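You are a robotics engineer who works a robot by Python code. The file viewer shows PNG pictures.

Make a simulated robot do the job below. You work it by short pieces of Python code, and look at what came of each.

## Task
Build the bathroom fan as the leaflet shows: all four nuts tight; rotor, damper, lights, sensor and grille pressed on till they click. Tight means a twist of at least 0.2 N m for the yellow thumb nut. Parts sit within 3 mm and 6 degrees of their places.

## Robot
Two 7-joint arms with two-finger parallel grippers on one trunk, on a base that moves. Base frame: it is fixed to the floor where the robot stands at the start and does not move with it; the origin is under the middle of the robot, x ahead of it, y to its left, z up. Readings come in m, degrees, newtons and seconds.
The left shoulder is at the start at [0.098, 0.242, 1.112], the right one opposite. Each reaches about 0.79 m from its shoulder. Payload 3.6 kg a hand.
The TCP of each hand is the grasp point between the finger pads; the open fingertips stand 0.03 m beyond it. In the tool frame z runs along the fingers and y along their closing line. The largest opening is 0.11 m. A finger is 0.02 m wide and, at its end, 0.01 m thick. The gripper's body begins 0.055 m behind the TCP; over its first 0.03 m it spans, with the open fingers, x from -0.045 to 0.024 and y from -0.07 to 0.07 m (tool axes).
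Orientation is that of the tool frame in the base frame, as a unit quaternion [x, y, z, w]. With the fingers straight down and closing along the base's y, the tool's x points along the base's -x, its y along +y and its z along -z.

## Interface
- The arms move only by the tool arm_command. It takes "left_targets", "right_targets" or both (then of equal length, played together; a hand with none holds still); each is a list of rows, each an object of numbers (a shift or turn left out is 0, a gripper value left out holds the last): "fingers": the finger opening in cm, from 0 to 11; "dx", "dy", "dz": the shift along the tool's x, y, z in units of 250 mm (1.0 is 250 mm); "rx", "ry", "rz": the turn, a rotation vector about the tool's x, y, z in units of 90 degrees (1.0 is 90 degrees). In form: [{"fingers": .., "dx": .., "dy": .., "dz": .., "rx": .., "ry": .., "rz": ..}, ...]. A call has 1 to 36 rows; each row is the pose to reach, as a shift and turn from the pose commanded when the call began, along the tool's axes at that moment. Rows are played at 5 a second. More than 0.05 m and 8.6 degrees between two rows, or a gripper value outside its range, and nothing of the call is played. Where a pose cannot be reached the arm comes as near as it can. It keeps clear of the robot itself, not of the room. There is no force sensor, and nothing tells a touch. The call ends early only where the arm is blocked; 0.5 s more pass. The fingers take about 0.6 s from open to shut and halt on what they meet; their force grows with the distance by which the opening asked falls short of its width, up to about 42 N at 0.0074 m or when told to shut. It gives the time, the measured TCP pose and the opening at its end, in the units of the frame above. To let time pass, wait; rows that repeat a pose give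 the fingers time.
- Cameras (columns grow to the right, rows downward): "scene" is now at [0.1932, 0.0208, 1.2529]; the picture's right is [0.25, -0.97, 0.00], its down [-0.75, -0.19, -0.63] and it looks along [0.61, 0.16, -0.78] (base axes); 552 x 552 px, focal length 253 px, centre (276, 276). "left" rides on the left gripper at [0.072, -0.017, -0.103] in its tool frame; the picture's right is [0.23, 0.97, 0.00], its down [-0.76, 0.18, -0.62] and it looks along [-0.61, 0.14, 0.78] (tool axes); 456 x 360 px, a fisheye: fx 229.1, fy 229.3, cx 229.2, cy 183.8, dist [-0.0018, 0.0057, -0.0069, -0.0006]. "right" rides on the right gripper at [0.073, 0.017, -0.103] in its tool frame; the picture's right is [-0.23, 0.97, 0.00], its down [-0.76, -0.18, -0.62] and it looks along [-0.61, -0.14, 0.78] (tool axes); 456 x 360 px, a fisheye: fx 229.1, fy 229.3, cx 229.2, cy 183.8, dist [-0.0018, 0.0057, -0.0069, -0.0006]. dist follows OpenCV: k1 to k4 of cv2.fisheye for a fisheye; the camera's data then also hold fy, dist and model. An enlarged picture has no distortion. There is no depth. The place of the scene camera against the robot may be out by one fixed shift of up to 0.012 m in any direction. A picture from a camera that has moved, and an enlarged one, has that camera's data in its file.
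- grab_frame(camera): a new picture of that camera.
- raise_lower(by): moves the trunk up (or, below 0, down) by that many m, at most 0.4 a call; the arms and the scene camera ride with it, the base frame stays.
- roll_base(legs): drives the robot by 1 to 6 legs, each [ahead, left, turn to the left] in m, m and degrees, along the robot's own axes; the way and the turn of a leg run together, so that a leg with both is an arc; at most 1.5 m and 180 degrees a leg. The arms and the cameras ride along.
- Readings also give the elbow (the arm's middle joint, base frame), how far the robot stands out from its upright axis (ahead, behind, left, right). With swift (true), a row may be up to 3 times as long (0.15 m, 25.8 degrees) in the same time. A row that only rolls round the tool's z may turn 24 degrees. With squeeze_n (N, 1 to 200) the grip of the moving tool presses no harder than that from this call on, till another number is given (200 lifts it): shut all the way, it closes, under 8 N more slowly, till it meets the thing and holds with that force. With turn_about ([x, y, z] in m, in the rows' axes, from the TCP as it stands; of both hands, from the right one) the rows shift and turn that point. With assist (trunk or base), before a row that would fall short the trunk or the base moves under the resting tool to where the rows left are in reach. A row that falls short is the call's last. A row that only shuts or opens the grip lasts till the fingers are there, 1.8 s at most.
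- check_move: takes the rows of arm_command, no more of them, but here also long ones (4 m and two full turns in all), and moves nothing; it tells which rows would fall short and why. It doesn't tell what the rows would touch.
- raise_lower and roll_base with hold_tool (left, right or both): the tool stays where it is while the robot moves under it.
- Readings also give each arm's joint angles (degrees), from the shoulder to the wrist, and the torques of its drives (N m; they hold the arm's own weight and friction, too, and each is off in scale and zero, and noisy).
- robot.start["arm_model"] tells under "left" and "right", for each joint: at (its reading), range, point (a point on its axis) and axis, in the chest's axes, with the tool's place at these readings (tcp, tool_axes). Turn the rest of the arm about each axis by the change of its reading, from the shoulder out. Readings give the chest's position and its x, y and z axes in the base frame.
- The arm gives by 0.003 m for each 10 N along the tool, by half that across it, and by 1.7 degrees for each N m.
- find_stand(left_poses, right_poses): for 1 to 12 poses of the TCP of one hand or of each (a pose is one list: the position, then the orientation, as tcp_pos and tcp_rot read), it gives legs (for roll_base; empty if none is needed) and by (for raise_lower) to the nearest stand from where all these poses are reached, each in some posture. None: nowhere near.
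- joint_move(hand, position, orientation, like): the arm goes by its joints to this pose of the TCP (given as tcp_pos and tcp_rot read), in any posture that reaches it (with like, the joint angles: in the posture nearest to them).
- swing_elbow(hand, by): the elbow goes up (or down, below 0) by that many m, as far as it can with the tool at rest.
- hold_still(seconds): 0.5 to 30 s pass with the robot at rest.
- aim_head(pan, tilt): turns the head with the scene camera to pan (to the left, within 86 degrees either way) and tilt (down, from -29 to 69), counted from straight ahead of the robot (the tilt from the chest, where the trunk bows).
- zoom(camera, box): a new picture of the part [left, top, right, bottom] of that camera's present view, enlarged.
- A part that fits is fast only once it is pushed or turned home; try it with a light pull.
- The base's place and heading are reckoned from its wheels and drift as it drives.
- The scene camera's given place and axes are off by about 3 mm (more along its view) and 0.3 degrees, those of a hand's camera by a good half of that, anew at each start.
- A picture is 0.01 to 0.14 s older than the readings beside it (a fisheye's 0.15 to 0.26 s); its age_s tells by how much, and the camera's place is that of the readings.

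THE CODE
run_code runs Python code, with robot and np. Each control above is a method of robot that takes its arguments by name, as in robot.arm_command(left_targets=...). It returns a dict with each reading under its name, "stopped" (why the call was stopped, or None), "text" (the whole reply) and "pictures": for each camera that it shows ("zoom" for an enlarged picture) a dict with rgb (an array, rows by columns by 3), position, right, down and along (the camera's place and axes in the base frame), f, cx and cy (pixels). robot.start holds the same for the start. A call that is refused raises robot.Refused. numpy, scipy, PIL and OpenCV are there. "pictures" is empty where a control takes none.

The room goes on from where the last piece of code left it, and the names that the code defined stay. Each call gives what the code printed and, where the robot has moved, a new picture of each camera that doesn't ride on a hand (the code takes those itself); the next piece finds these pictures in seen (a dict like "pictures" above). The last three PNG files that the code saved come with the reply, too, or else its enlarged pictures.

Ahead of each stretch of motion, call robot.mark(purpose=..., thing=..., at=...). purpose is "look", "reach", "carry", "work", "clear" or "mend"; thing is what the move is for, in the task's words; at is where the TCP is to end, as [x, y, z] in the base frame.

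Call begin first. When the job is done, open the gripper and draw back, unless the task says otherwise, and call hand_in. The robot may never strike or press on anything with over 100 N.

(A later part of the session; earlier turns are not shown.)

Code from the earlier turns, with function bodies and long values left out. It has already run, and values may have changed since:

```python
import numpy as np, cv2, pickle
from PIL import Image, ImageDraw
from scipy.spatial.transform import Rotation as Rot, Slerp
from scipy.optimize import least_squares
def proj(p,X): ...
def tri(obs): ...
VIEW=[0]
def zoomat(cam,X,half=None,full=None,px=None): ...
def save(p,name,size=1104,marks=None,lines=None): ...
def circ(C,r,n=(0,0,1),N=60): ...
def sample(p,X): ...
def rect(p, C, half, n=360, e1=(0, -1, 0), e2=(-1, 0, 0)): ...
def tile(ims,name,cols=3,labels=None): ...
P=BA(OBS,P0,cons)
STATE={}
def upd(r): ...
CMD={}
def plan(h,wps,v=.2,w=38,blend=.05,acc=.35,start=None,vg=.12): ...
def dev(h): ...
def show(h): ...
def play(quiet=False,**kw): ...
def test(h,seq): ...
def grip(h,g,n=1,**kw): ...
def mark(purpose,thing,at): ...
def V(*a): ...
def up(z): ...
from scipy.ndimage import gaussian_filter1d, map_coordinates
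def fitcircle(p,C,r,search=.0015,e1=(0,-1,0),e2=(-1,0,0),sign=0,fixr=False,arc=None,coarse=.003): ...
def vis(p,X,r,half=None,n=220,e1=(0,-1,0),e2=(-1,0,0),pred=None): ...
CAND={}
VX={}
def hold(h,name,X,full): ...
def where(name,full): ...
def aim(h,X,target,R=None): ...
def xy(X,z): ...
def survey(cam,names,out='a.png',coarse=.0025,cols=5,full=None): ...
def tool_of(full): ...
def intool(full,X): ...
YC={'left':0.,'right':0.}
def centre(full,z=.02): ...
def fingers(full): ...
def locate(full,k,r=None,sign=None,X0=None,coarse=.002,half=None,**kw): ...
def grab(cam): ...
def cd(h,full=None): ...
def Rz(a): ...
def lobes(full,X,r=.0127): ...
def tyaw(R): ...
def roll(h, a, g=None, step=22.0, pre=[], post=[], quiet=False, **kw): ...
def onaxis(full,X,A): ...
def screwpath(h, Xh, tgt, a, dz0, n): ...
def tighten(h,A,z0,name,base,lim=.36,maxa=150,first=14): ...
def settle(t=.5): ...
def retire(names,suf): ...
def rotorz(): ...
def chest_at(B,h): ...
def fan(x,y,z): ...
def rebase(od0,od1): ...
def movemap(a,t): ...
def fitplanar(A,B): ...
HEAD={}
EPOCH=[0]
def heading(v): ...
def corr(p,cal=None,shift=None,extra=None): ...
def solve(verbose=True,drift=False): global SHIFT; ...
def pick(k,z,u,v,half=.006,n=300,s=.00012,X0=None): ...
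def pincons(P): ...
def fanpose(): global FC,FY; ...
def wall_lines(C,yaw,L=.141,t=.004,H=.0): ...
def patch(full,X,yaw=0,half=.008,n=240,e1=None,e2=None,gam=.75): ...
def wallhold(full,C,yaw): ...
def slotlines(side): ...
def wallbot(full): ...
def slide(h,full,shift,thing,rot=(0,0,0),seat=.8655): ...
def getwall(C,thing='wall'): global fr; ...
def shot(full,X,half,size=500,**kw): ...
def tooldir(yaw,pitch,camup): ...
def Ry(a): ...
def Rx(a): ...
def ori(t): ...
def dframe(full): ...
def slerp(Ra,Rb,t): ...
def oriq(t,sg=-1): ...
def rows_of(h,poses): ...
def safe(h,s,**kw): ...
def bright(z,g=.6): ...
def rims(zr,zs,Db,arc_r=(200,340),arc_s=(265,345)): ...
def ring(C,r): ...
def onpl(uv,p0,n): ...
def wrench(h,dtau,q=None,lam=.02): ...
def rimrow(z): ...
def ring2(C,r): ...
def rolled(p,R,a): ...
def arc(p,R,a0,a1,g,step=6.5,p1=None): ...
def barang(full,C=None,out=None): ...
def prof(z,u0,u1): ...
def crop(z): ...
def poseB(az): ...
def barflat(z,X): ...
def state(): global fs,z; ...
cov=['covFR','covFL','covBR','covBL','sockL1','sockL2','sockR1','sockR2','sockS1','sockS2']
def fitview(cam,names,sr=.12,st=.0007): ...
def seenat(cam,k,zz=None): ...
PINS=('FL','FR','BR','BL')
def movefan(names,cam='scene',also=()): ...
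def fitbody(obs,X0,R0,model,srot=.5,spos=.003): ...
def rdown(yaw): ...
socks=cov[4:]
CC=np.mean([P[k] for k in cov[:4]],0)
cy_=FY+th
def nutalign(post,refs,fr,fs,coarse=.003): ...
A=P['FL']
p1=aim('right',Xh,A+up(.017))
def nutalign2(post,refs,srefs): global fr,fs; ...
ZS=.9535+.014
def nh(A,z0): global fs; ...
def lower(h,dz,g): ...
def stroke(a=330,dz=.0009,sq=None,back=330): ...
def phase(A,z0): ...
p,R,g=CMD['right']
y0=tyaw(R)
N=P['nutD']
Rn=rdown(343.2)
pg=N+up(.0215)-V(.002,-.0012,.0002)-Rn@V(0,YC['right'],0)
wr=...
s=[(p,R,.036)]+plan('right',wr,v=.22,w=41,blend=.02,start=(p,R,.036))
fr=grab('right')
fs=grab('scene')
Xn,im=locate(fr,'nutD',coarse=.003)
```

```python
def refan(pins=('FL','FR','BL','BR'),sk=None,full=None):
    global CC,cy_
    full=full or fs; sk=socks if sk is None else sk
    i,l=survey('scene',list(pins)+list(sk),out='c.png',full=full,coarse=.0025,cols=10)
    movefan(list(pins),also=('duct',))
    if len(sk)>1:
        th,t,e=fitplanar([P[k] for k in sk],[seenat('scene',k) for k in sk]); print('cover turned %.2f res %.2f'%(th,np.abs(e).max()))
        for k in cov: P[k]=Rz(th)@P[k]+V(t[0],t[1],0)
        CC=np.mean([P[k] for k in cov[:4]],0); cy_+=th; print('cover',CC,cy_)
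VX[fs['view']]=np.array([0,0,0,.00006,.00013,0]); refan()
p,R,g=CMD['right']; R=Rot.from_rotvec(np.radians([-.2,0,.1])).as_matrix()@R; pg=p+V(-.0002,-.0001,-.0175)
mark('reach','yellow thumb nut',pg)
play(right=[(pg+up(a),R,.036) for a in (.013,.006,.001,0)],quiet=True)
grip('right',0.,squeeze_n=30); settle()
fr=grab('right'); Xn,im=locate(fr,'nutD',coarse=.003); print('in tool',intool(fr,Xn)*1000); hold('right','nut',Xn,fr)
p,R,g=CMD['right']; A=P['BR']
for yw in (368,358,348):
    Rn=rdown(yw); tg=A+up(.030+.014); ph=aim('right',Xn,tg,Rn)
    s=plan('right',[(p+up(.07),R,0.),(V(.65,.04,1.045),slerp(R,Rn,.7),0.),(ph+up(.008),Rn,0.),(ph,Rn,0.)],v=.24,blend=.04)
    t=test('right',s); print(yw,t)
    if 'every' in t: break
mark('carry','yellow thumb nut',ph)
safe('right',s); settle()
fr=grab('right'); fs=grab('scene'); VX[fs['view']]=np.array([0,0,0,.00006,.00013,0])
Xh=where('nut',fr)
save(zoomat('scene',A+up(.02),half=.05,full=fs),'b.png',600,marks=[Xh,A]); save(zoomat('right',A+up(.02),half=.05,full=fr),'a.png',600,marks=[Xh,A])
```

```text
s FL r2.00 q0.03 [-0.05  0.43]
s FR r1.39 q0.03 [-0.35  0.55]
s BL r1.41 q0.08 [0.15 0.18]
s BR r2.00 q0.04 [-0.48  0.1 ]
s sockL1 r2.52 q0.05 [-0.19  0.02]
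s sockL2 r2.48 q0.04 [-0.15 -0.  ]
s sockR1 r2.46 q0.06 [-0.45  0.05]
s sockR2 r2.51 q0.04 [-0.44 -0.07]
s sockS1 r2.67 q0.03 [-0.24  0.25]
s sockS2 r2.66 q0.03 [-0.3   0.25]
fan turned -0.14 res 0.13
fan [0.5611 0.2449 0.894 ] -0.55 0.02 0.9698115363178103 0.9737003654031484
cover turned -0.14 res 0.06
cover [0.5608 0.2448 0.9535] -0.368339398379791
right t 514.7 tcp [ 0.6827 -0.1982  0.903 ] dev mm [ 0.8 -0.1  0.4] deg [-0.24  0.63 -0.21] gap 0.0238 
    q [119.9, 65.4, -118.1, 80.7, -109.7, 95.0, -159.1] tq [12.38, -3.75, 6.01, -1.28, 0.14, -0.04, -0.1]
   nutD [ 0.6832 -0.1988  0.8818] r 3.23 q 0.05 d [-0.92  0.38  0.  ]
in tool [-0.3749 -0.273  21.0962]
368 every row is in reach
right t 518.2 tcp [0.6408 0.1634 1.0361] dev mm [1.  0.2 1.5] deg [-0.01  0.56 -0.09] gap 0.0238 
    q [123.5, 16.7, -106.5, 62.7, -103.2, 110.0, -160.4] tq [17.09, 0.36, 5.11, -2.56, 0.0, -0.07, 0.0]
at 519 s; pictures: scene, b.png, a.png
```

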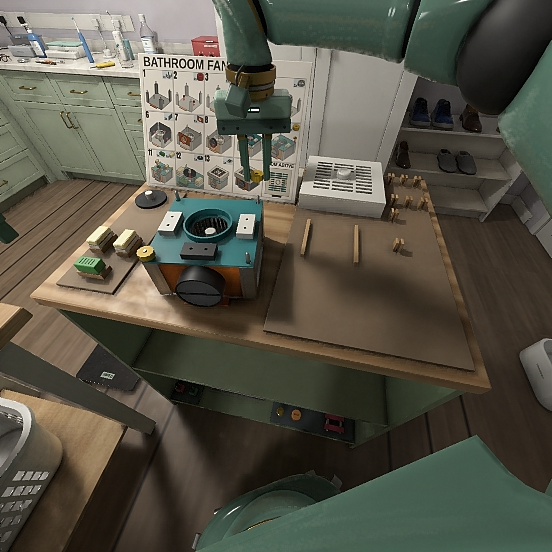

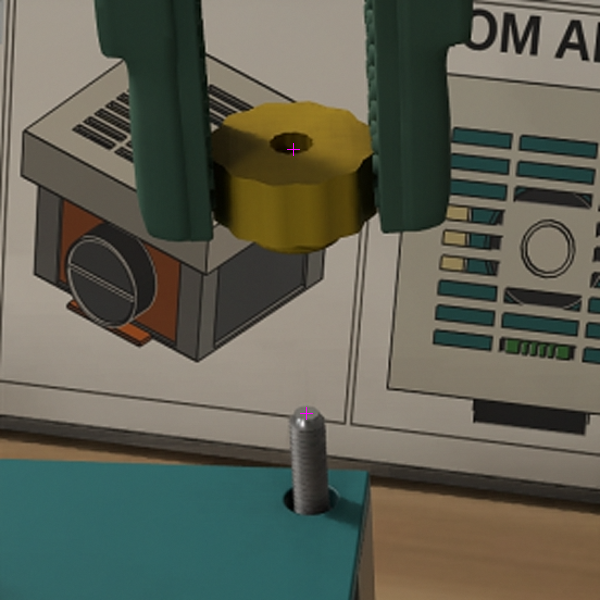

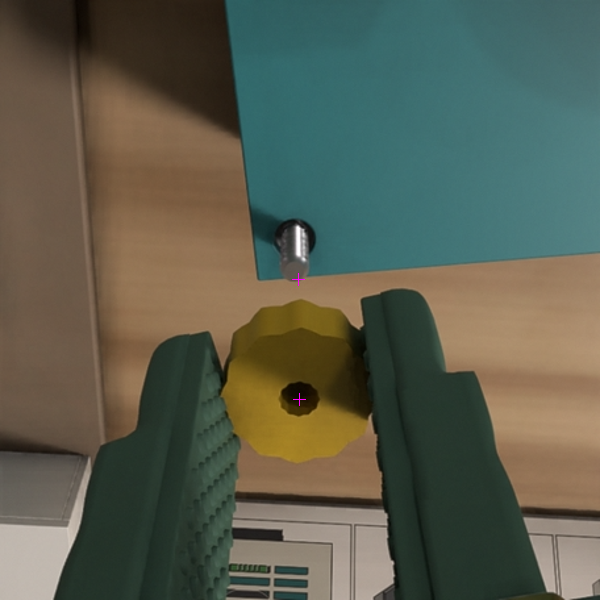

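```python
survey('scene',['FR','BR','sockR1','sockR2'],out=None,full=fs); fitview('scene',['FR','BR','sockR1','sockR2'],sr=.03,st=.0003)
Xh=nutalign('BR',['sockR1','sockR2'],fr,fs); cd('right',fr)
assert np.linalg.norm((Xh-A)[:2])<.004
p,R,g=CMD['right']; p1=aim('right',Xh,A+up(.017))
mark('carry','yellow thumb nut',p1)
play(right=[(p1+up(.022)+(p-p1)*V(.5,.5,0),R,0.),(p1+up(.011),R,0.),(p1+up(.003),R,0.),(p1,R,0.)],quiet=True); settle()
fr=grab('right'); fs=grab('scene')
Xh=nutalign2('BR',['sockR1','sockR2'],['FR','sockS2','sockR1','sockR2']); cd('right',fr)
```

```text
s FR r0.78 q0.06 [-1.37  0.36]
s BR r2.00 q0.04 [-0.03 -0.08]
s sockR1 r2.51 q0.06 [ 0.03 -0.12]
s sockR2 r2.50 q0.06 [ 0.03 -0.1 ]
view scene [-0.    0.    0.03] [ 0.27 -0.02 -0.01] res [0.99 0.05 0.17 0.14]
r BR r2.00 q0.16 [-1.85 -0.63]
r sockR2 r2.09 q0.05 [-2.26 -0.99]
view right [ -2.74 -82.79  -0.09] [  -0.95   -0.28 -190.64] res [ 1.21  0.14 20.23]
nut [0.6966 0.16   1.0087] miss [0.61 0.61] held [ 0.86  0.62 -0.92] nut-post [55.35 -3.11 38.92]
  fused tcp [0.6781 0.1615 1.0086] dev [ 38.29  -1.76 -25.95] [ -2.63 -82.26  -0.19]
Traceback (most recent call last):
  File "code194", line 3, in <module>
    assert np.linalg.norm((Xh-A)[:2])<.004
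           ^^^^^^^^^^^^^^^^^^^^^^^^^^^^^^^
AssertionError
at 519 s; pictures: a.png
```

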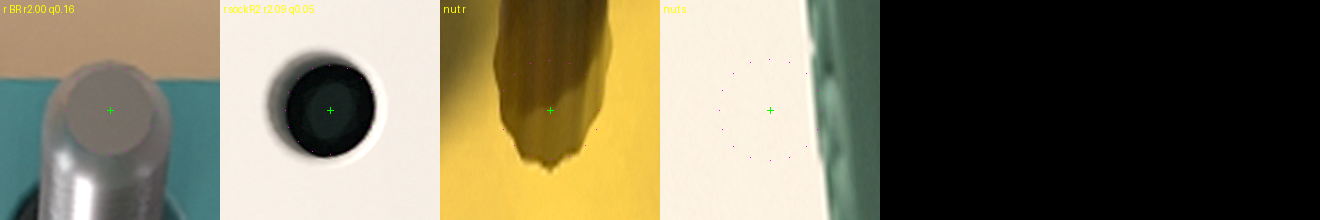

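```python
_fv=fitview
def fitview(cam,names,**k):
    names=[n for n in names if (cam,n) in CAND and CAND[(cam,n)][1]['view']==(cam,VIEW[0])]
    return _fv(cam,names,**k)
VX.pop(fr['view'],None); VX.pop(fs['view'],None)
survey('scene',['BR','sockR1','sockR2','sockS2'],out=None,full=fs); fitview('scene',['BR','sockR1','sockR2','sockS2'],sr=.03,st=.0003)
Xh=nutalign('BR',[],fr,fs); cd('right',fr)
```

```text
s BR r2.00 q0.05 [-0.1  -0.22]
s sockR1 r2.49 q0.07 [-0.05 -0.25]
s sockR2 r2.51 q0.04 [-0.02 -0.26]
s sockS2 r2.67 q0.03 [-0.05 -0.11]
view scene [ 0.   -0.    0.01] [ 0.05  0.11 -0.02] res [0.02 0.05 0.06 0.08]
r BR r2.00 q0.11 [-1.84 -0.63]
view right [ 0.04 -0.1   0.02] [1.26 0.49 0.41] res [0.03]
nut [0.644  0.1634 1.0142] miss [0.07 0.07] held [-0.34  0.12  0.52] nut-post [ 2.7   0.32 44.44]
  fused tcp [0.6432 0.1638 1.0359] dev [3.37 0.52 1.29] [ 0.05  0.43 -0.1 ]
at 519 s; pictures: a.png
```

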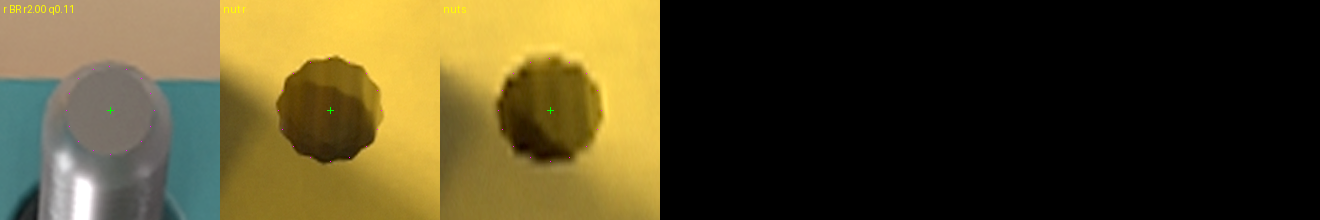

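```python
vx0=VX[fr['view']].copy()
p,R,g=CMD['right']; p1=aim('right',A+(Xh-A)*V(.85,.85,1),A+up(.017))
mark('carry','yellow thumb nut',p1)
play(right=[(p1+up(.022)+(p-p1)*V(.5,.5,0),R,0.),(p1+up(.011),R,0.),(p1+up(.003),R,0.),(p1,R,0.)],quiet=True); settle()
fr=grab('right'); fs=grab('scene')
survey('scene',['sockR1','sockR2','sockS2'],out=None,full=fs); fitview('scene',['sockR1','sockR2','sockS2'],sr=.03,st=.0003)
VX[fr['view']]=vx0
def nuttri(post):
    Xh=where('nut',fr); ob=[]; ims=[]
    for f_ in (fr,fs):
        z=zoomat(f_['cam'],Xh,half=.012,full=f_); X,rr,q=fitcircle(z,Xh,.0032,.0003,sign=0,coarse=.003); ob.append((corr(z),proj(corr(z),X))); ims.append(vis(z,X,rr))
    X,e=tri(ob); print('nut',X,'miss',np.round(np.array(e)*1000,2),'held',np.round((Xh-X)*1000,2),'nut-post',np.round((X-P[post])*1000,2)); tile(ims,'a.png',2,['r','s']); return X
Xh=nuttri('BR'); cd('right',fr); save(zoomat('scene',A+up(.005),half=.025,full=fs),'b.png',600); save(fr,'c.png',700)
```

```text
s sockR1 r2.47 q0.06 [-0.14 -0.2 ]
s sockR2 r2.51 q0.04 [-0.07 -0.22]
s sockS2 r2.67 q0.03 [-0.1  -0.08]
view scene [ 0.   -0.    0.01] [ 0.08  0.09 -0.01] res [0.04 0.06 0.08]
nut [0.6412 0.163  0.9871] miss [0.19 0.19] held [-0.41  0.24  0.57] nut-post [-0.07 -0.15 17.29]
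  fused tcp [0.6403 0.1634 1.0088] dev [2.79 0.45 1.63] [ 0.06  0.38 -0.07]
at 520 s; pictures: scene, a.png, b.png, c.png
```

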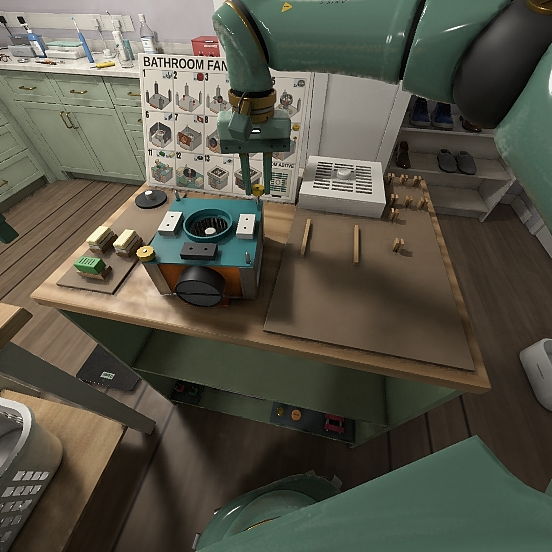

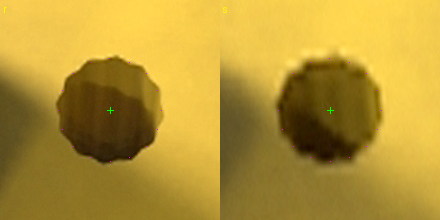

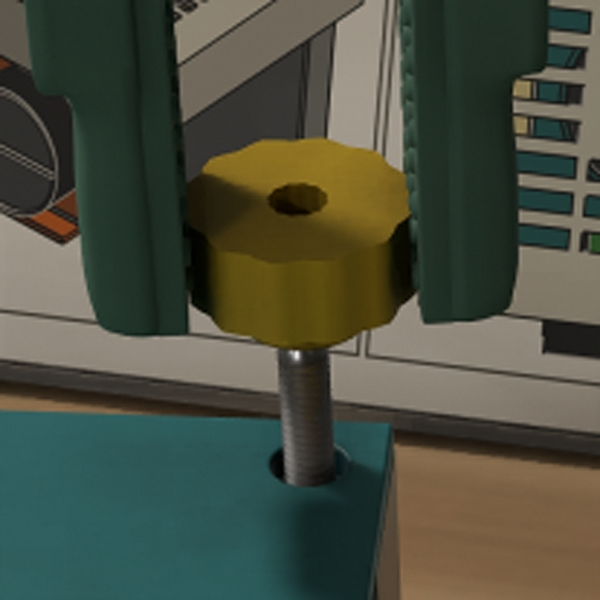

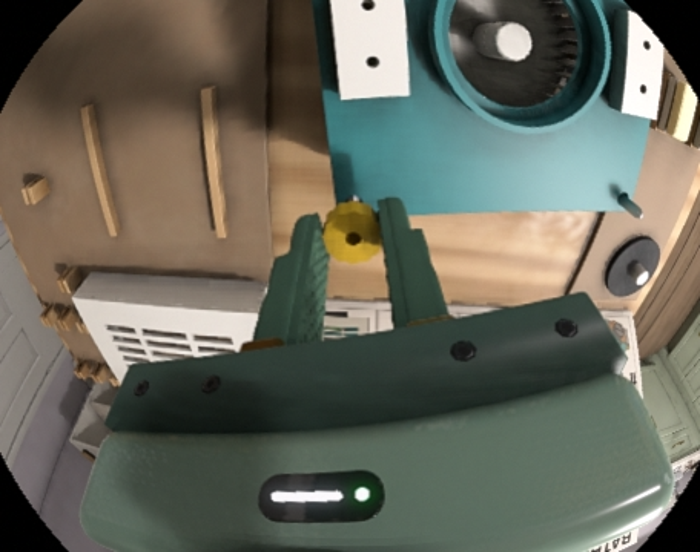

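```python
Xe=Xh+V(-.0002,0,.0002); tgt=xy(A,ZS+.0035); T0=np.array(STATE['right_joint torques'])
s=screwpath('right',Xe,tgt,30,Xe[2]-tgt[2],8)
mark('work','yellow thumb nut',s[-1][0])
play(right=s); settle(); print(wrench('right',np.array(STATE['right_joint torques'])-T0)[:2])
fs=grab('scene'); fr=grab('right'); cd('right',fr)
X,im=locate(fs,'nutC',X0=tgt,coarse=.003); print('height on axis',onaxis(fs,X,A)[0]-ZS,onaxis(fs,X,A)[1])
save(zoomat('scene',tgt,half=.03,full=fs),'a.png',600); save(zoomat('right',tgt,half=.025,full=fr),'b.png',600)
print(STATE["right joints allow a turn about the tool's z of"])
```

```text
right t 522.2 tcp [0.6391 0.1634 0.9921] dev mm [ 0.8 -1.4  1.2] deg [ 0.13  0.52 -0.01] gap 0.0238 
    q [118.5, 18.3, -104.8, 66.4, -105.9, 106.0, -125.9] tq [15.15, -1.56, 5.12, -1.75, 0.41, 0.24, -0.06]
(array([-6.2, -2.5, -4. ]), array([ 0.71, -1.03, -0.1 ]))
  fused tcp [0.6396 0.1644 0.9922] dev [ 1.33 -0.47  1.29] [ 0.12  0.52 -0.03]
   nutC [0.6425 0.1632 0.971 ] r 3.19 q 0.07 d [1.2  0.08 0.  ]
height on axis 0.004256133907778459 0.06385355676776142
[320.0, -40.0]
at 523 s; pictures: scene, a.png, b.png
```

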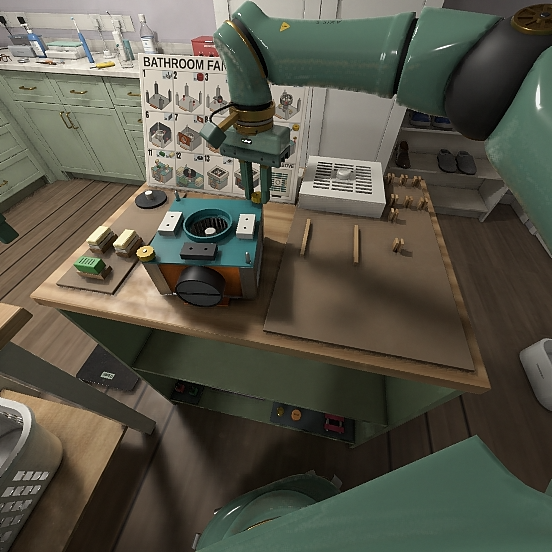

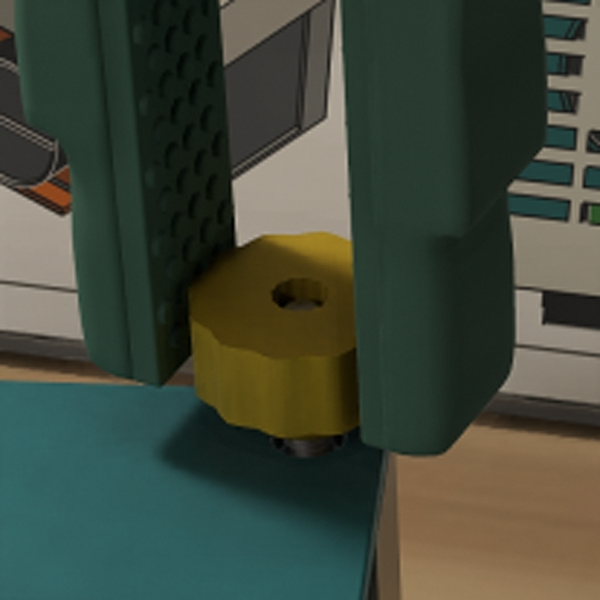

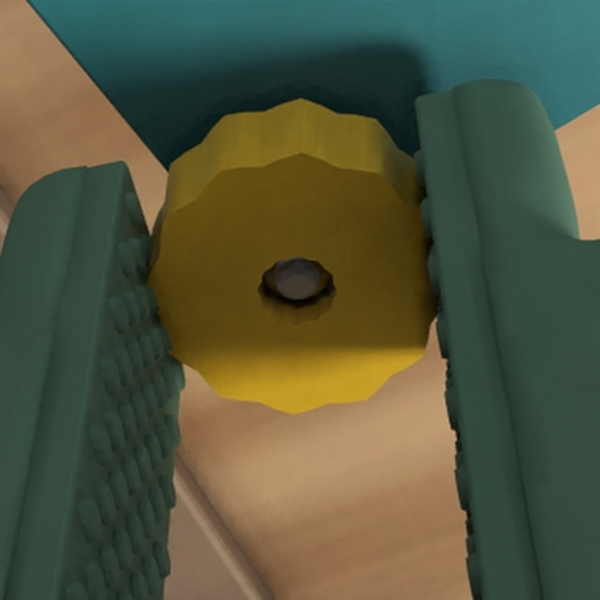

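```python
mark('work','yellow thumb nut',CMD['right'][0])
roll('right',300,g=0.,step=21,squeeze_n=14)
stroke(); settle(); nh(A,ZS+.0023)
X,im=locate(fs,'nutC',X0=xy(A,ZS+.0023),coarse=.002); hgt=onaxis(fs,X,A)[0]-ZS; print('height',hgt)
survey('scene',['sockS2','sockR1'],out=None,full=fs)
assert hgt<.0032
stroke(); stroke(); settle(); nh(A,ZS+.0005)
survey('scene',['sockS2','sockR1'],out=None,full=fs)
save(zoomat('scene',xy(A,ZS),half=.03,full=fs),'a.png',500,lines=[circ(xy(A,ZS+.0005),.013)])
```

```text
right t 526.3 tcp [0.64   0.1627 0.9914] dev mm [ 1.7 -2.1  0.5] deg [-0.03  0.42  0.07] gap 0.0242 
    q [104.1, 18.7, -78.2, 66.5, -139.4, 127.8, 163.7] tq [17.3, -2.69, 5.11, 0.82, 0.46, 0.01, 0.01]
right t 535.9 tcp [0.6408 0.1639 0.9895] dev mm [ 2.5 -0.9 -0.5] deg [ 0.04  0.57 -0.3 ] gap 0.0243 
    q [104.6, 18.8, -79.3, 66.4, -137.7, 126.6, 164.9] tq [19.39, -1.34, 6.39, 0.85, 0.37, -0.21, -0.02]
   nutC [0.6409 0.1632 0.9698] r 3.21 q 0.05 d [-0.37  0.13  0.  ]
   in tool [ 0.2 -0.3 19.8] rel 6.1 tq7 -0.04
   nutC [0.6417 0.1631 0.9698] r 3.16 q 0.04 d [0.43 0.02 0.  ]
height 0.0025720720619006876
s sockS2 r2.67 q0.03 [ 0.08 -0.03]
s sockR1 r2.53 q0.05 [ 0.15 -0.14]
right t 545.8 tcp [0.6401 0.1629 0.9886] dev mm [ 1.8 -1.9 -0.5] deg [-0.24  0.35 -0.3 ] gap 0.0245 
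    q [103.8, 18.6, -78.5, 66.4, -139.2, 127.2, 164.5] tq [18.92, -2.22, 5.86, 0.97, 0.01, -0.43, 0.0]
right t 556.0 tcp [0.6391 0.1621 0.987 ] dev mm [ 0.8 -2.7 -1.2] deg [-0.1   0.28 -0.3 ] gap 0.0244 
    q [104.8, 19.1, -79.8, 67.3, -137.3, 126.1, 165.8] tq [19.17, -2.52, 7.36, 1.76, 0.47, -0.36, -0.05]
   nutC [0.6393 0.1621 0.968 ] r 3.23 q 0.04 d [-2.03 -0.97  0.  ]
   in tool [ 0.1 -0.2 19. ] rel -12.9 tq7 -0.11
s sockS2 r2.67 q0.03 [-0.34 -0.04]
s sockR1 r2.51 q0.06 [-0.43 -0.23]
at 557 s; pictures: scene, a.png
```

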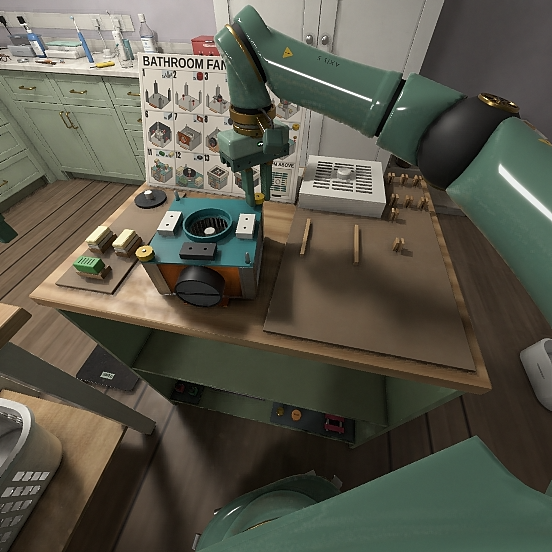

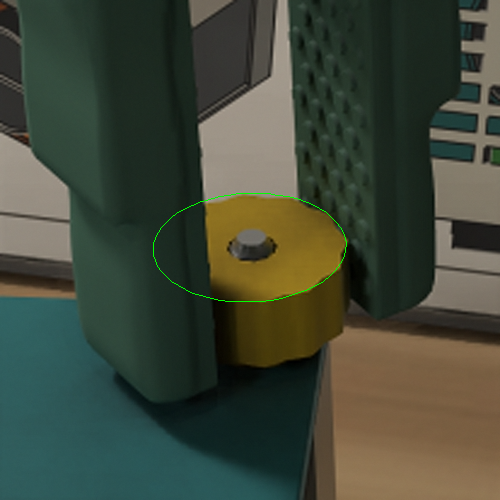

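```python
roll('right',-283,g=.032,step=21,pre=[.032],quiet=True); grip('right',0.,quiet=True,squeeze_n=40)
roll('right',120,g=0.,step=21)
tot=120
while tot<300:
    t=STATE['right_joint torques'][6]+.05; yd=dev('right')[1][2]+.25
    print(tot,'torque %.2f  by give %.2f'%(t,yd/1.7))
    if t>=.38 and yd/1.7>.3: break
    a=20 if t<.1 else 9
    roll('right',a,step=10,quiet=True); tot+=a
settle(); show('right'); phase(A,ZS)
```

```text
right t 562.8 tcp [0.6411 0.1629 0.9888] dev mm [ 2.8 -1.9  0.6] deg [ 0.16  0.14 -0.38] gap 0.0239 
    q [114.4, 19.0, -98.1, 66.4, -114.2, 110.4, 10.2] tq [17.32, -3.04, 6.27, -0.02, 1.14, 0.63, -0.01]
120 torque 0.04  by give -0.08
140 torque 0.00  by give -0.04
160 torque 0.17  by give 0.15
169 torque 0.08  by give 0.28
189 torque 0.38  by give 0.20
198 torque 0.48  by give 0.37
right t 567.4 tcp [0.6412 0.1622 0.9883] dev mm [ 2.9 -2.6  0.1] deg [-0.05 -0.11  0.03] gap 0.0239 
    q [110.1, 19.6, -90.0, 67.2, -124.3, 117.0, 85.4] tq [17.68, -2.9, 7.22, 1.06, 1.09, 0.15, 0.37]
   nutC [0.6407 0.1627 0.9675] r 3.30 q 0.06 d [-0.55 -0.36  0.  ]
   phase -8.0 yaw 123.1 tq7 0.37 dev [-0.05 -0.11  0.03]
at 567 s; pictures: scene, 1675_zoom.png, 1677_zoom.png
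```

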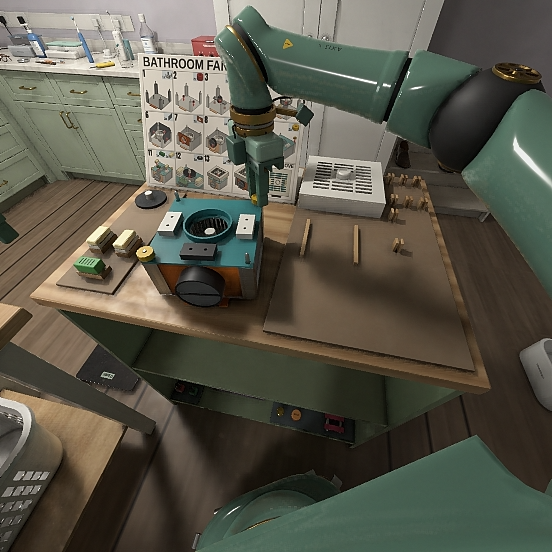

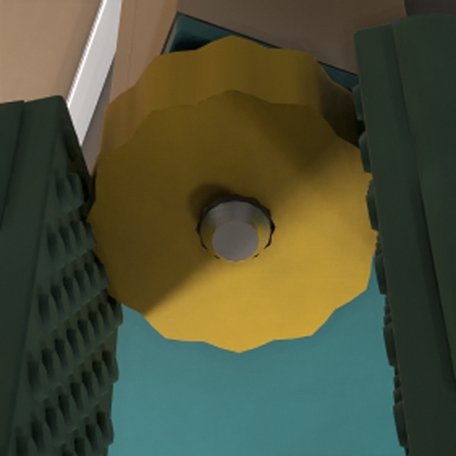

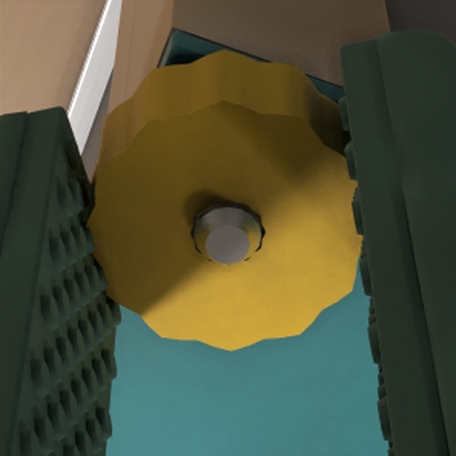

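```python
roll('right',6,step=6,quiet=True); print(STATE['right_joint torques'][6],dev('right')[1]); settle(); phase(A,ZS)
fs=grab('scene'); fl=grab('left')
save(zoomat('scene',V(.555,.47,.885),half=.08,full=fs),'a.png',1000); save(zoomat('left',V(.555,.47,.885),half=.08,full=fl),'b.png',900)
```

```text
0.47 [-0.212   0.1197  0.5801]
   nutC [0.6409 0.1629 0.9675] r 3.30 q 0.05 d [-0.4 -0.2  0. ]
   phase -12.9 yaw 117.2 tq7 0.21 dev [-0.17 -0.04  0.23]
at 569 s; pictures: scene, a.png, b.png
```

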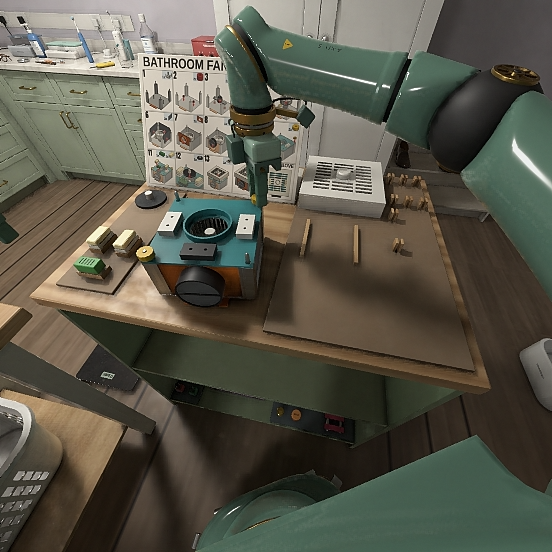

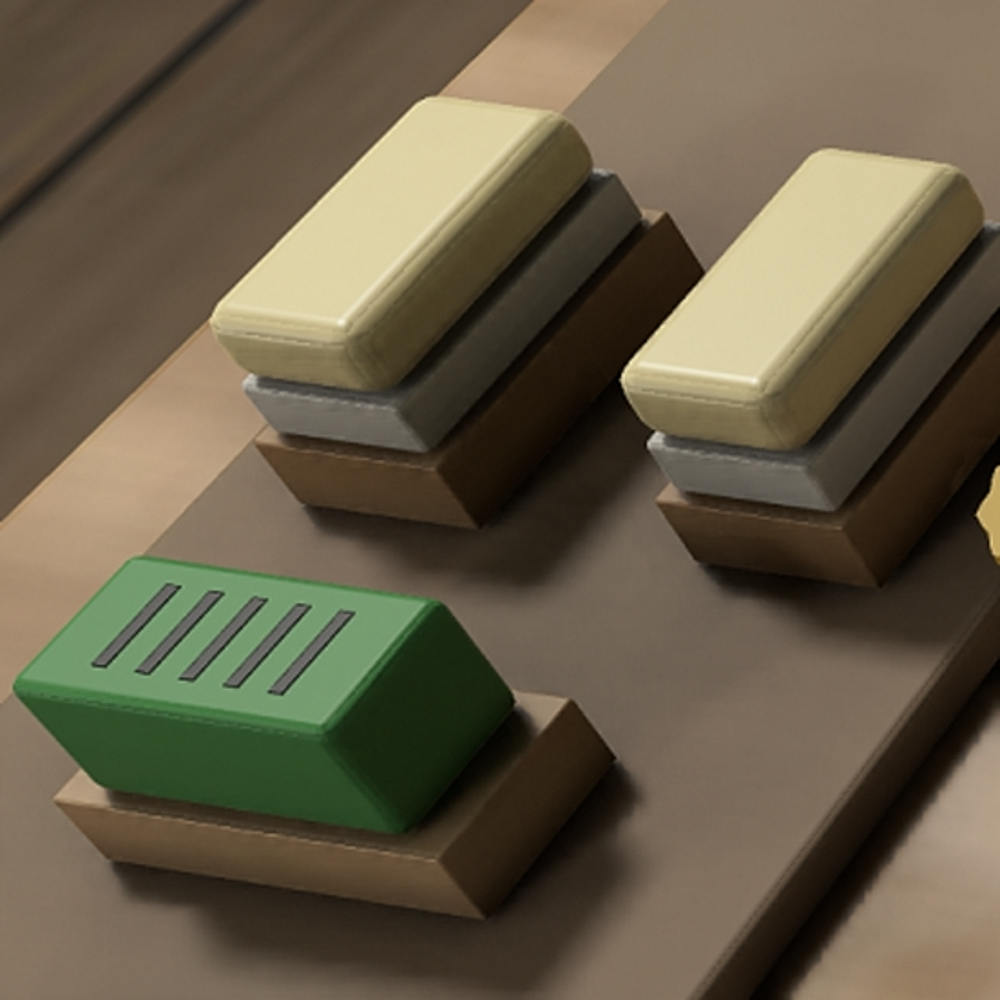

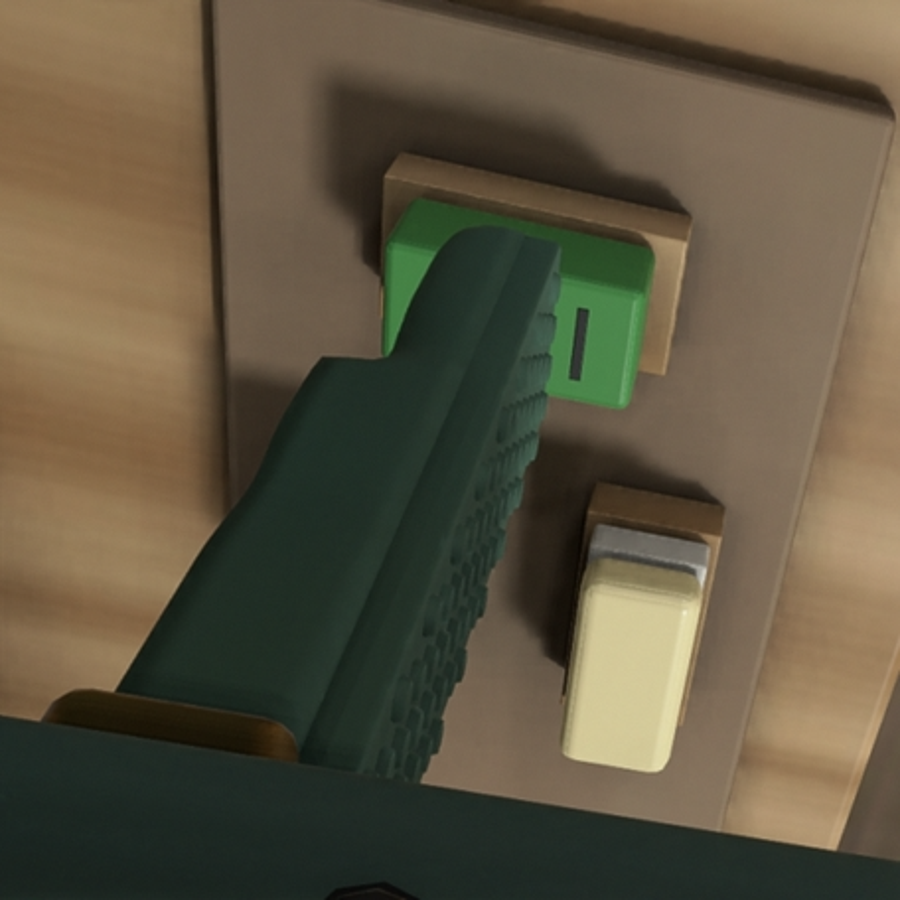

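```python
p,R,g=CMD['right']; pw=V(.62,-.10,1.05); Rw_=rdown(170.7)
mark('clear','yellow thumb nut',pw)
s=[(p,R,.036)]+plan('right',[(p+up(.04),R,.036),(pw,Rw_,.06)],v=.2,blend=.02,start=(p,R,.036))
safe('right',s,squeeze_n=200)
od0=list(STATE['robot x, y, heading']); print(od0)
mark('reach','lights',CMD['left'][0]+Rz(20.2)@V(.083,0,0))
r=robot.roll_base(legs=[[.083,0,0]]); print(r['stopped']); upd(r); VIEW[0]+=1; settle()
rebase(od0,STATE['robot x, y, heading']); HEAD[VIEW[0]-1]=STATE['robot x, y, heading'][2]; EPOCH[0]=VIEW[0]-1; print(STATE['robot x, y, heading'])
show('left'); show('right')
fs=grab('scene'); i,l=survey('scene',['FL','FR','BL','BR']+socks,out='a.png',full=fs,coarse=.005,cols=5)
```

```text
right t 572.0 tcp [ 0.6223 -0.1004  1.0514] dev mm [ 2.3 -0.4  1.4] deg [0.1  0.33 0.01] gap 0.0599 
    q [129.5, 61.4, -102.4, 95.2, -119.8, 124.5, 19.4] tq [12.11, -4.85, 5.85, -1.36, 0.03, -0.09, -0.06]
[0.0195, 0.0742, 20.1]
None
[0.0984, 0.1002, 20.0]
left t 574.3 tcp [0.5434 0.5629 1.0319] dev mm [-1.3  2.7  1.9] deg [-0.23  0.02  0.19] gap 0.0606 
    q [127.5, 42.2, -108.8, 81.4, 144.3, -110.9, 44.4] tq [16.21, -1.32, 7.02, -3.17, 0.1, 0.19, -0.04]
right t 574.3 tcp [ 0.7001 -0.0722  1.0512] dev mm [1.5 2.8 1.2] deg [0.11 0.33 0.11] gap 0.0599 
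    q [129.5, 61.4, -102.4, 95.2, -119.9, 124.4, 19.4] tq [11.96, -4.32, 6.18, -1.48, 0.05, -0.07, -0.05]
s FL r2.00 q0.03 [-0.13  0.38]
s FR r1.32 q0.07 [-0.8   0.65]
s BL r1.07 q0.05 [-0.25  0.52]
s BR r2.00 q0.17 [-3.25 -1.57]
s sockL1 r2.55 q0.04 [-0.12  0.33]
s sockL2 r2.51 q0.04 [-0.09  0.31]
s sockR1 r2.51 q0.05 [-0.22  0.25]
s sockR2 r2.52 q0.05 [-0.24  0.26]
s sockS1 r2.70 q0.04 [-0.14  0.48]
s sockS2 r2.68 q0.03 [-0.15  0.45]
at 574 s; pictures: scene, a.png
```

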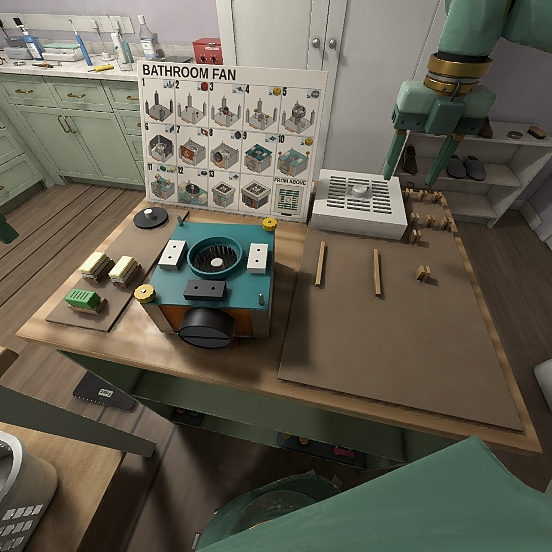

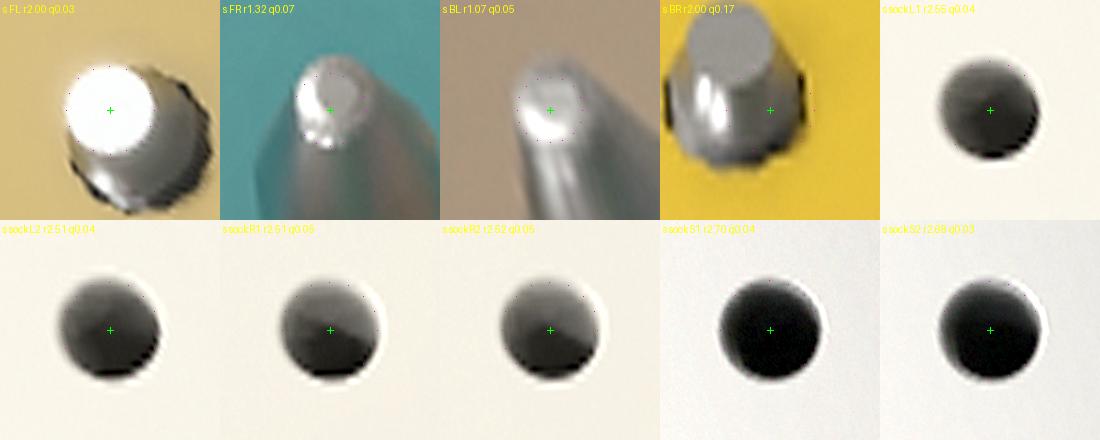

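```python
def refan2(sk,full=None):
    global CC,cy_
    th,t,e=fitplanar([P[k] for k in sk],[seenat('scene',k) for k in sk]); print('turned %.2f res %.2f'%(th,np.abs(e).max()))
    for k in cov+list(PINS)+['duct']: P[k]=Rz(th)@P[k]+V(t[0],t[1],0)
    CC=np.mean([P[k] for k in cov[:4]],0); cy_+=th; fanpose(); print('cover',CC,cy_)
refan2(socks)
fl=grab('left')
def boxlines(C,yaw,lx,ly,h):
    c=[C+Rz(yaw)@V(sx*lx/2,sy*ly/2,0) for sx,sy in ((-1,-1),(1,-1),(1,1),(-1,1),(-1,-1))]
    return [c,[x-up(h) for x in c]]+[[x,x-up(h)] for x in c[:4]]
BX={'sen':(V(.516,.478,.898),-8.5,.022,.042,.020),'l1':(V(.587,.438,.896),-9,.046,.022,.018),'l2':(V(.596,.498,.896),-9,.046,.022,.018)}
ims=[]
for k,b in BX.items():
    for f_ in (fs,fl): ims.append(shot(f_,b[0]-up(.008),.036,size=560,lines=boxlines(*b)))
Image.fromarray(np.vstack([np.hstack(ims[0::2]),np.hstack(ims[1::2])])).save('a.png')
```

```text
turned -0.07 res 0.08
fan [0.5609 0.2452 0.894 ] -0.63 0.02 0.9698115363178103 0.9737003654031484
cover [0.5606 0.2451 0.9535] -0.4430666018315541
at 574 s; pictures: a.png
```

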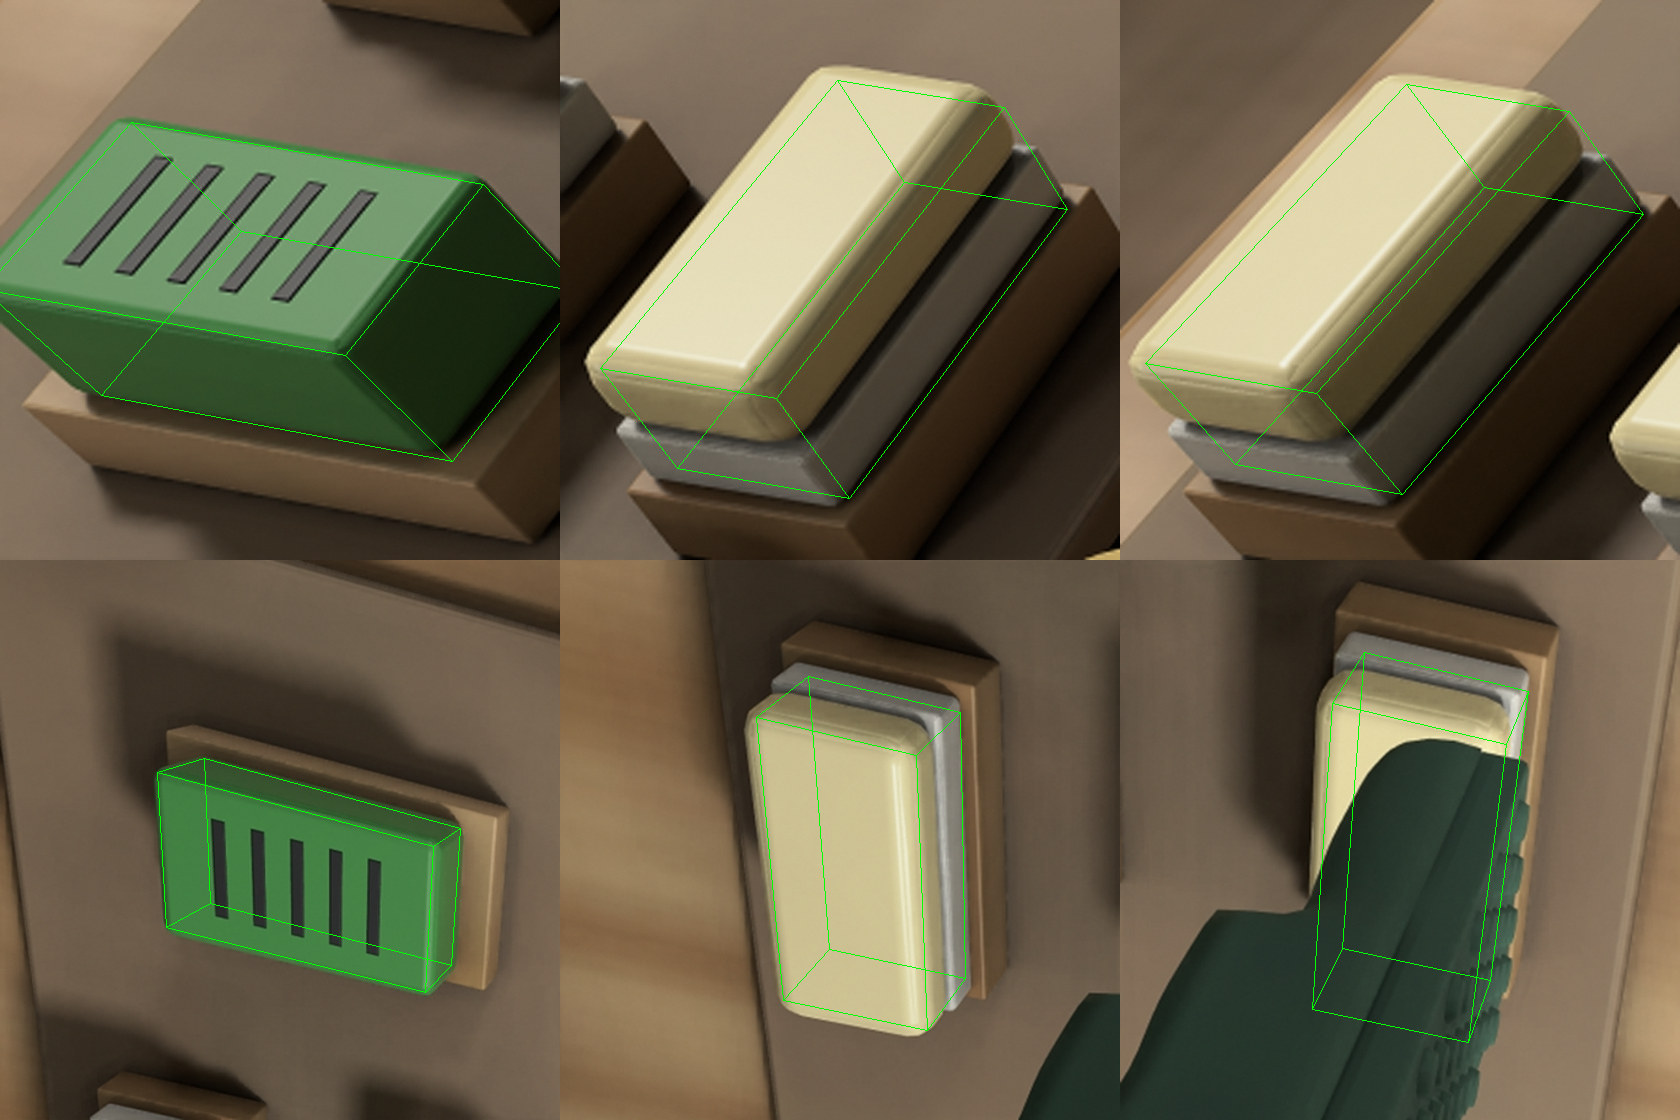

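```python
def edgefit(views,edges,x0,sig,it=3,search=.0015,verbose=True):
    # edges(x,cam_pos) -> list of (A,B,sign) ; sign: +1 brighter on the side of n=cross(B-A,ray), 0 any
    x=np.array(x0,float)
    for k in range(it):
        data=[]
        for vi,z in enumerate(views):
            c=corr(z); o=c['position']
            for ei,(A_,B_,sg) in enumerate(edges(x,o,vi)):
                t=np.linspace(0,1,9); Q=A_+t[:,None]*(B_-A_); n=np.cross(B_-A_,Q.mean(0)-o); n/=np.linalg.norm(n)
                s=np.linspace(-search,search,61)
                for tt in (slice(0,3),slice(3,6),slice(6,9)):
                    Qd=Q[tt][0]+np.linspace(0,1,8)[:,None]*(Q[tt][-1]-Q[tt][0])
                    im=np.sqrt(sample(z,Qd[:,None,:]+s[None,:,None]*n).astype(float).mean(0)+4)
                    g=gaussian_filter1d(im,max(.00012/(s[1]-s[0]),1),axis=0,order=1); m=np.linalg.norm(g,axis=1) if sg==0 else sg*g.sum(1)
                    j=int(np.argmax(m[2:-2]))+2; d=Qd.mean(0)+s[j]*n-o; data.append((vi,ei,o,d/np.linalg.norm(d)))
        def f(xx):
            E={vi:edges(xx,corr(z)['position'],vi) for vi,z in enumerate(views)}; r=[]
            for vi,ei,o,d in data:
                A_,B_,_=E[vi][ei]; n=np.cross(B_-A_,d); r.append((A_-o)@n/np.linalg.norm(n)/.0001)
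            return np.r_[r,(xx-x0)/sig]
        s_=least_squares(f,x,x_scale=np.array(sig)*.1,loss='cauchy',f_scale=1.5); x=s_.x; search=max(search*.5,.0006)
    if verbose: print('fit',np.round(x,4),'res',np.round(np.median(abs(s_.fun[:len(data)])),2),np.round(np.abs(s_.fun[:len(data)]).reshape(-1,3).mean(1),1))
    return x
def slotedges(x,o,vi):
    C=x[:3]; R=Rz(x[3]); E=[]
    for j in (-2,-1,0,1,2):
        for sg in (-1,1): E.append((C+R@V(-.005,j*x[4]+sg*x[5]/2,0),C+R@V(.005,j*x[4]+sg*x[5]/2,0),0))
    for j in (-2,0,2):
        for sg in (-1,1): E.append((C+R@V(sg*x[6]/2,j*x[4]-.0005,0),C+R@V(sg*x[6]/2,j*x[4]+.0005,0),0))
    return E
C=BX['sen'][0]; zs=zoomat('scene',C,half=.022,full=fs); zl=zoomat('left',C,half=.022,full=fl)
Image.fromarray(np.hstack([rect(zs,C,.026,620),rect(zl,C,.026,620)])).save('a.png')
i,l=survey('left',['FL','sockL1','sockL2','sockS1','sockS2'],out='b.png',full=fl,coarse=.003)
```

```text
l sockL2 r2.41 q0.07 [-0.08  0.79]
at 574 s; pictures: a.png, b.png
```

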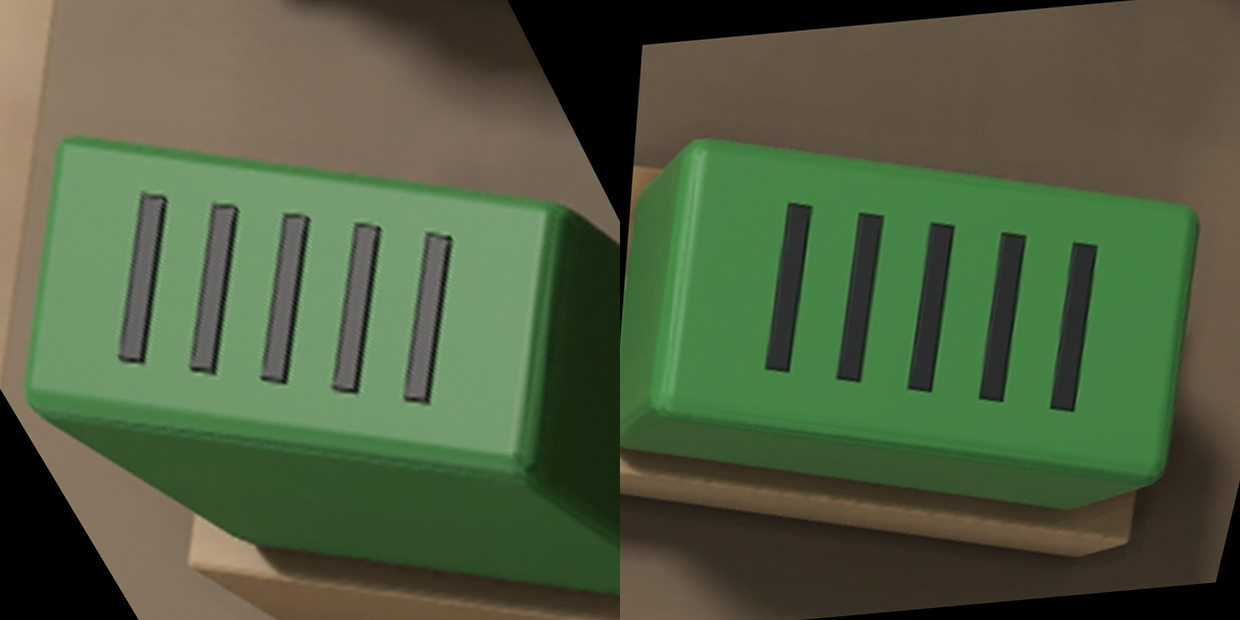

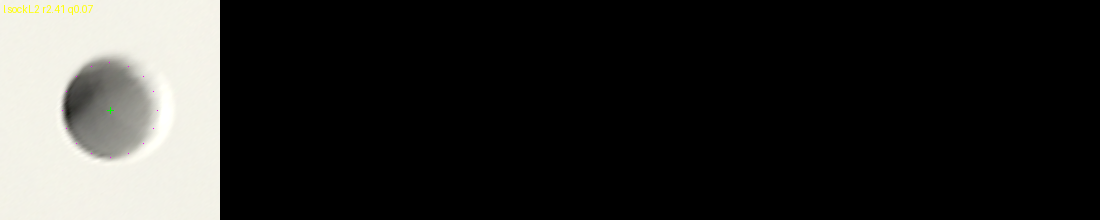

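```python
def slots(full,C,half=.02):
    z=zoomat(full['cam'],C,half=.024,full=full); n=500; im=rect(z,C,half,n).astype(float)
    gr=(im[...,1]-(im[...,0]+im[...,2])/2)/(im.sum(2)+10); m=(gr<.5*np.median(gr[150:350,100:400])).astype(np.uint8)
    k,lab,st,cen=cv2.connectedComponentsWithStats(m); px=2*half/n
    c=np.array([cen[i] for i in range(1,k) if 18e-6<st[i,4]*px*px<45e-6 and st[i,2]*px<.006]); c=c[np.argsort(c[:,0])]
    Q=np.array([C+V(-(v+.5-n/2)*px,-(u+.5-n/2)*px,0) for u,v in c]); assert len(Q)==5,len(Q)
    d=Q[0]-Q[-1]; X=Q.mean(0); print('  slots',full['cam'],X,'yaw %.2f pitch %.3f'%(np.degrees(np.arctan2(-d[0],d[1])),np.linalg.norm(d)*250))
    return (corr(z),proj(corr(z),X)),X,np.degrees(np.arctan2(-d[0],d[1]))
o1,X1,y1=slots(fs,C); o2,X2,y2=slots(fl,C); Xs_,e=tri([o1,o2]); print(Xs_,e)
SEN=(Xs_,(y1+y2)/2)
def rbox_edge(C,R,A_,B_,r,o,outw):
    A_=C+R@A_; B_=C+R@B_; n=np.cross(B_-A_,(A_+B_)/2-o); n/=np.linalg.norm(n); n*=np.sign(n@(R@outw)); return (A_+r*n,B_+r*n,0)
def lightedges(x,o,vi):
    C=x[:3]; R=Rz(x[3]); L,W,H,r=x[4:8]; E=[]; ol=R.T@(o-C); sy=np.sign(ol[1]); sx=np.sign(ol[0]); r2=.0008
    a,b=L/2-r,W/2-r
    E.append(rbox_edge(C,R,V(-a*.8,-sy*b,-r),V(a*.8,-sy*b,-r),r,o,V(0,-sy,1)))
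    E.append(rbox_edge(C,R,V(-sx*a,-b*.8,-r),V(-sx*a,b*.8,-r),r,o,V(-sx,0,1)))
    a,b=L/2-r2,W/2-r2
    E.append(rbox_edge(C,R,V(sx*a,-b*.8,-H+r2),V(sx*a,b*.8,-H+r2),r2,o,V(sx,0,-1)))
    if abs(ol[1])>W/2+.01: E.append(rbox_edge(C,R,V(-a*.8,sy*b,-H+r2),V(a*.8,sy*b,-H+r2),r2,o,V(0,sy,-1)))
    return E
C1=V(.5865,.4388,.898); vs=[zoomat('scene',C1-up(.01),half=.04,full=fs),zoomat('left',C1-up(.01),half=.04,full=fl)]
xl=edgefit(vs,lightedges,np.r_[C1,-8.5,.050,.024,.020,.003],np.array([.003,.003,.002,3,.003,.003,.002,.001]),it=4,search=.0018)
ims=[]
for z in vs:
    save(z,'b.png',620,lines=[[e[0],e[1]] for e in lightedges(xl,corr(z)['position'],0)]); ims.append(np.array(Image.open('b.png')))
Image.fromarray(np.hstack(ims)).save('b.png')
```

```text
slots scene [0.517  0.4801 0.898 ] yaw -7.96 pitch 6.035
  slots left [0.5162 0.4779 0.898 ] yaw -7.91 pitch 6.025
[0.5159 0.4785 0.8997] [1.8714565864235048e-05, 1.8714565864010076e-05]
Traceback (most recent call last):
  File "code204", line 23, in <module>
    xl=edgefit(vs,lightedges,np.r_[C1,-8.5,.050,.024,.020,.003],np.array([.003,.003,.002,3,.003,.003,.002,.001]),it=4,search=.0018)
  File "code203", line 21, in edgefit
    s_=least_squares(f,x,x_scale=np.array(sig)*.1,loss='cauchy',f_scale=1.5); x=s_.x; search=max(search*.5,.0006)
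  File "code203", line 19, in f
    A_,B_,_=E[vi][ei]; n=np.cross(B_-A_,d); r.append((A_-o)@n/np.linalg.norm(n)/.0001)
            ~~~~~^^^^
IndexError: list index out of range
at 574 s; pictures: 1717_zoom.png, 1718_zoom.png, 1719_zoom.png
```

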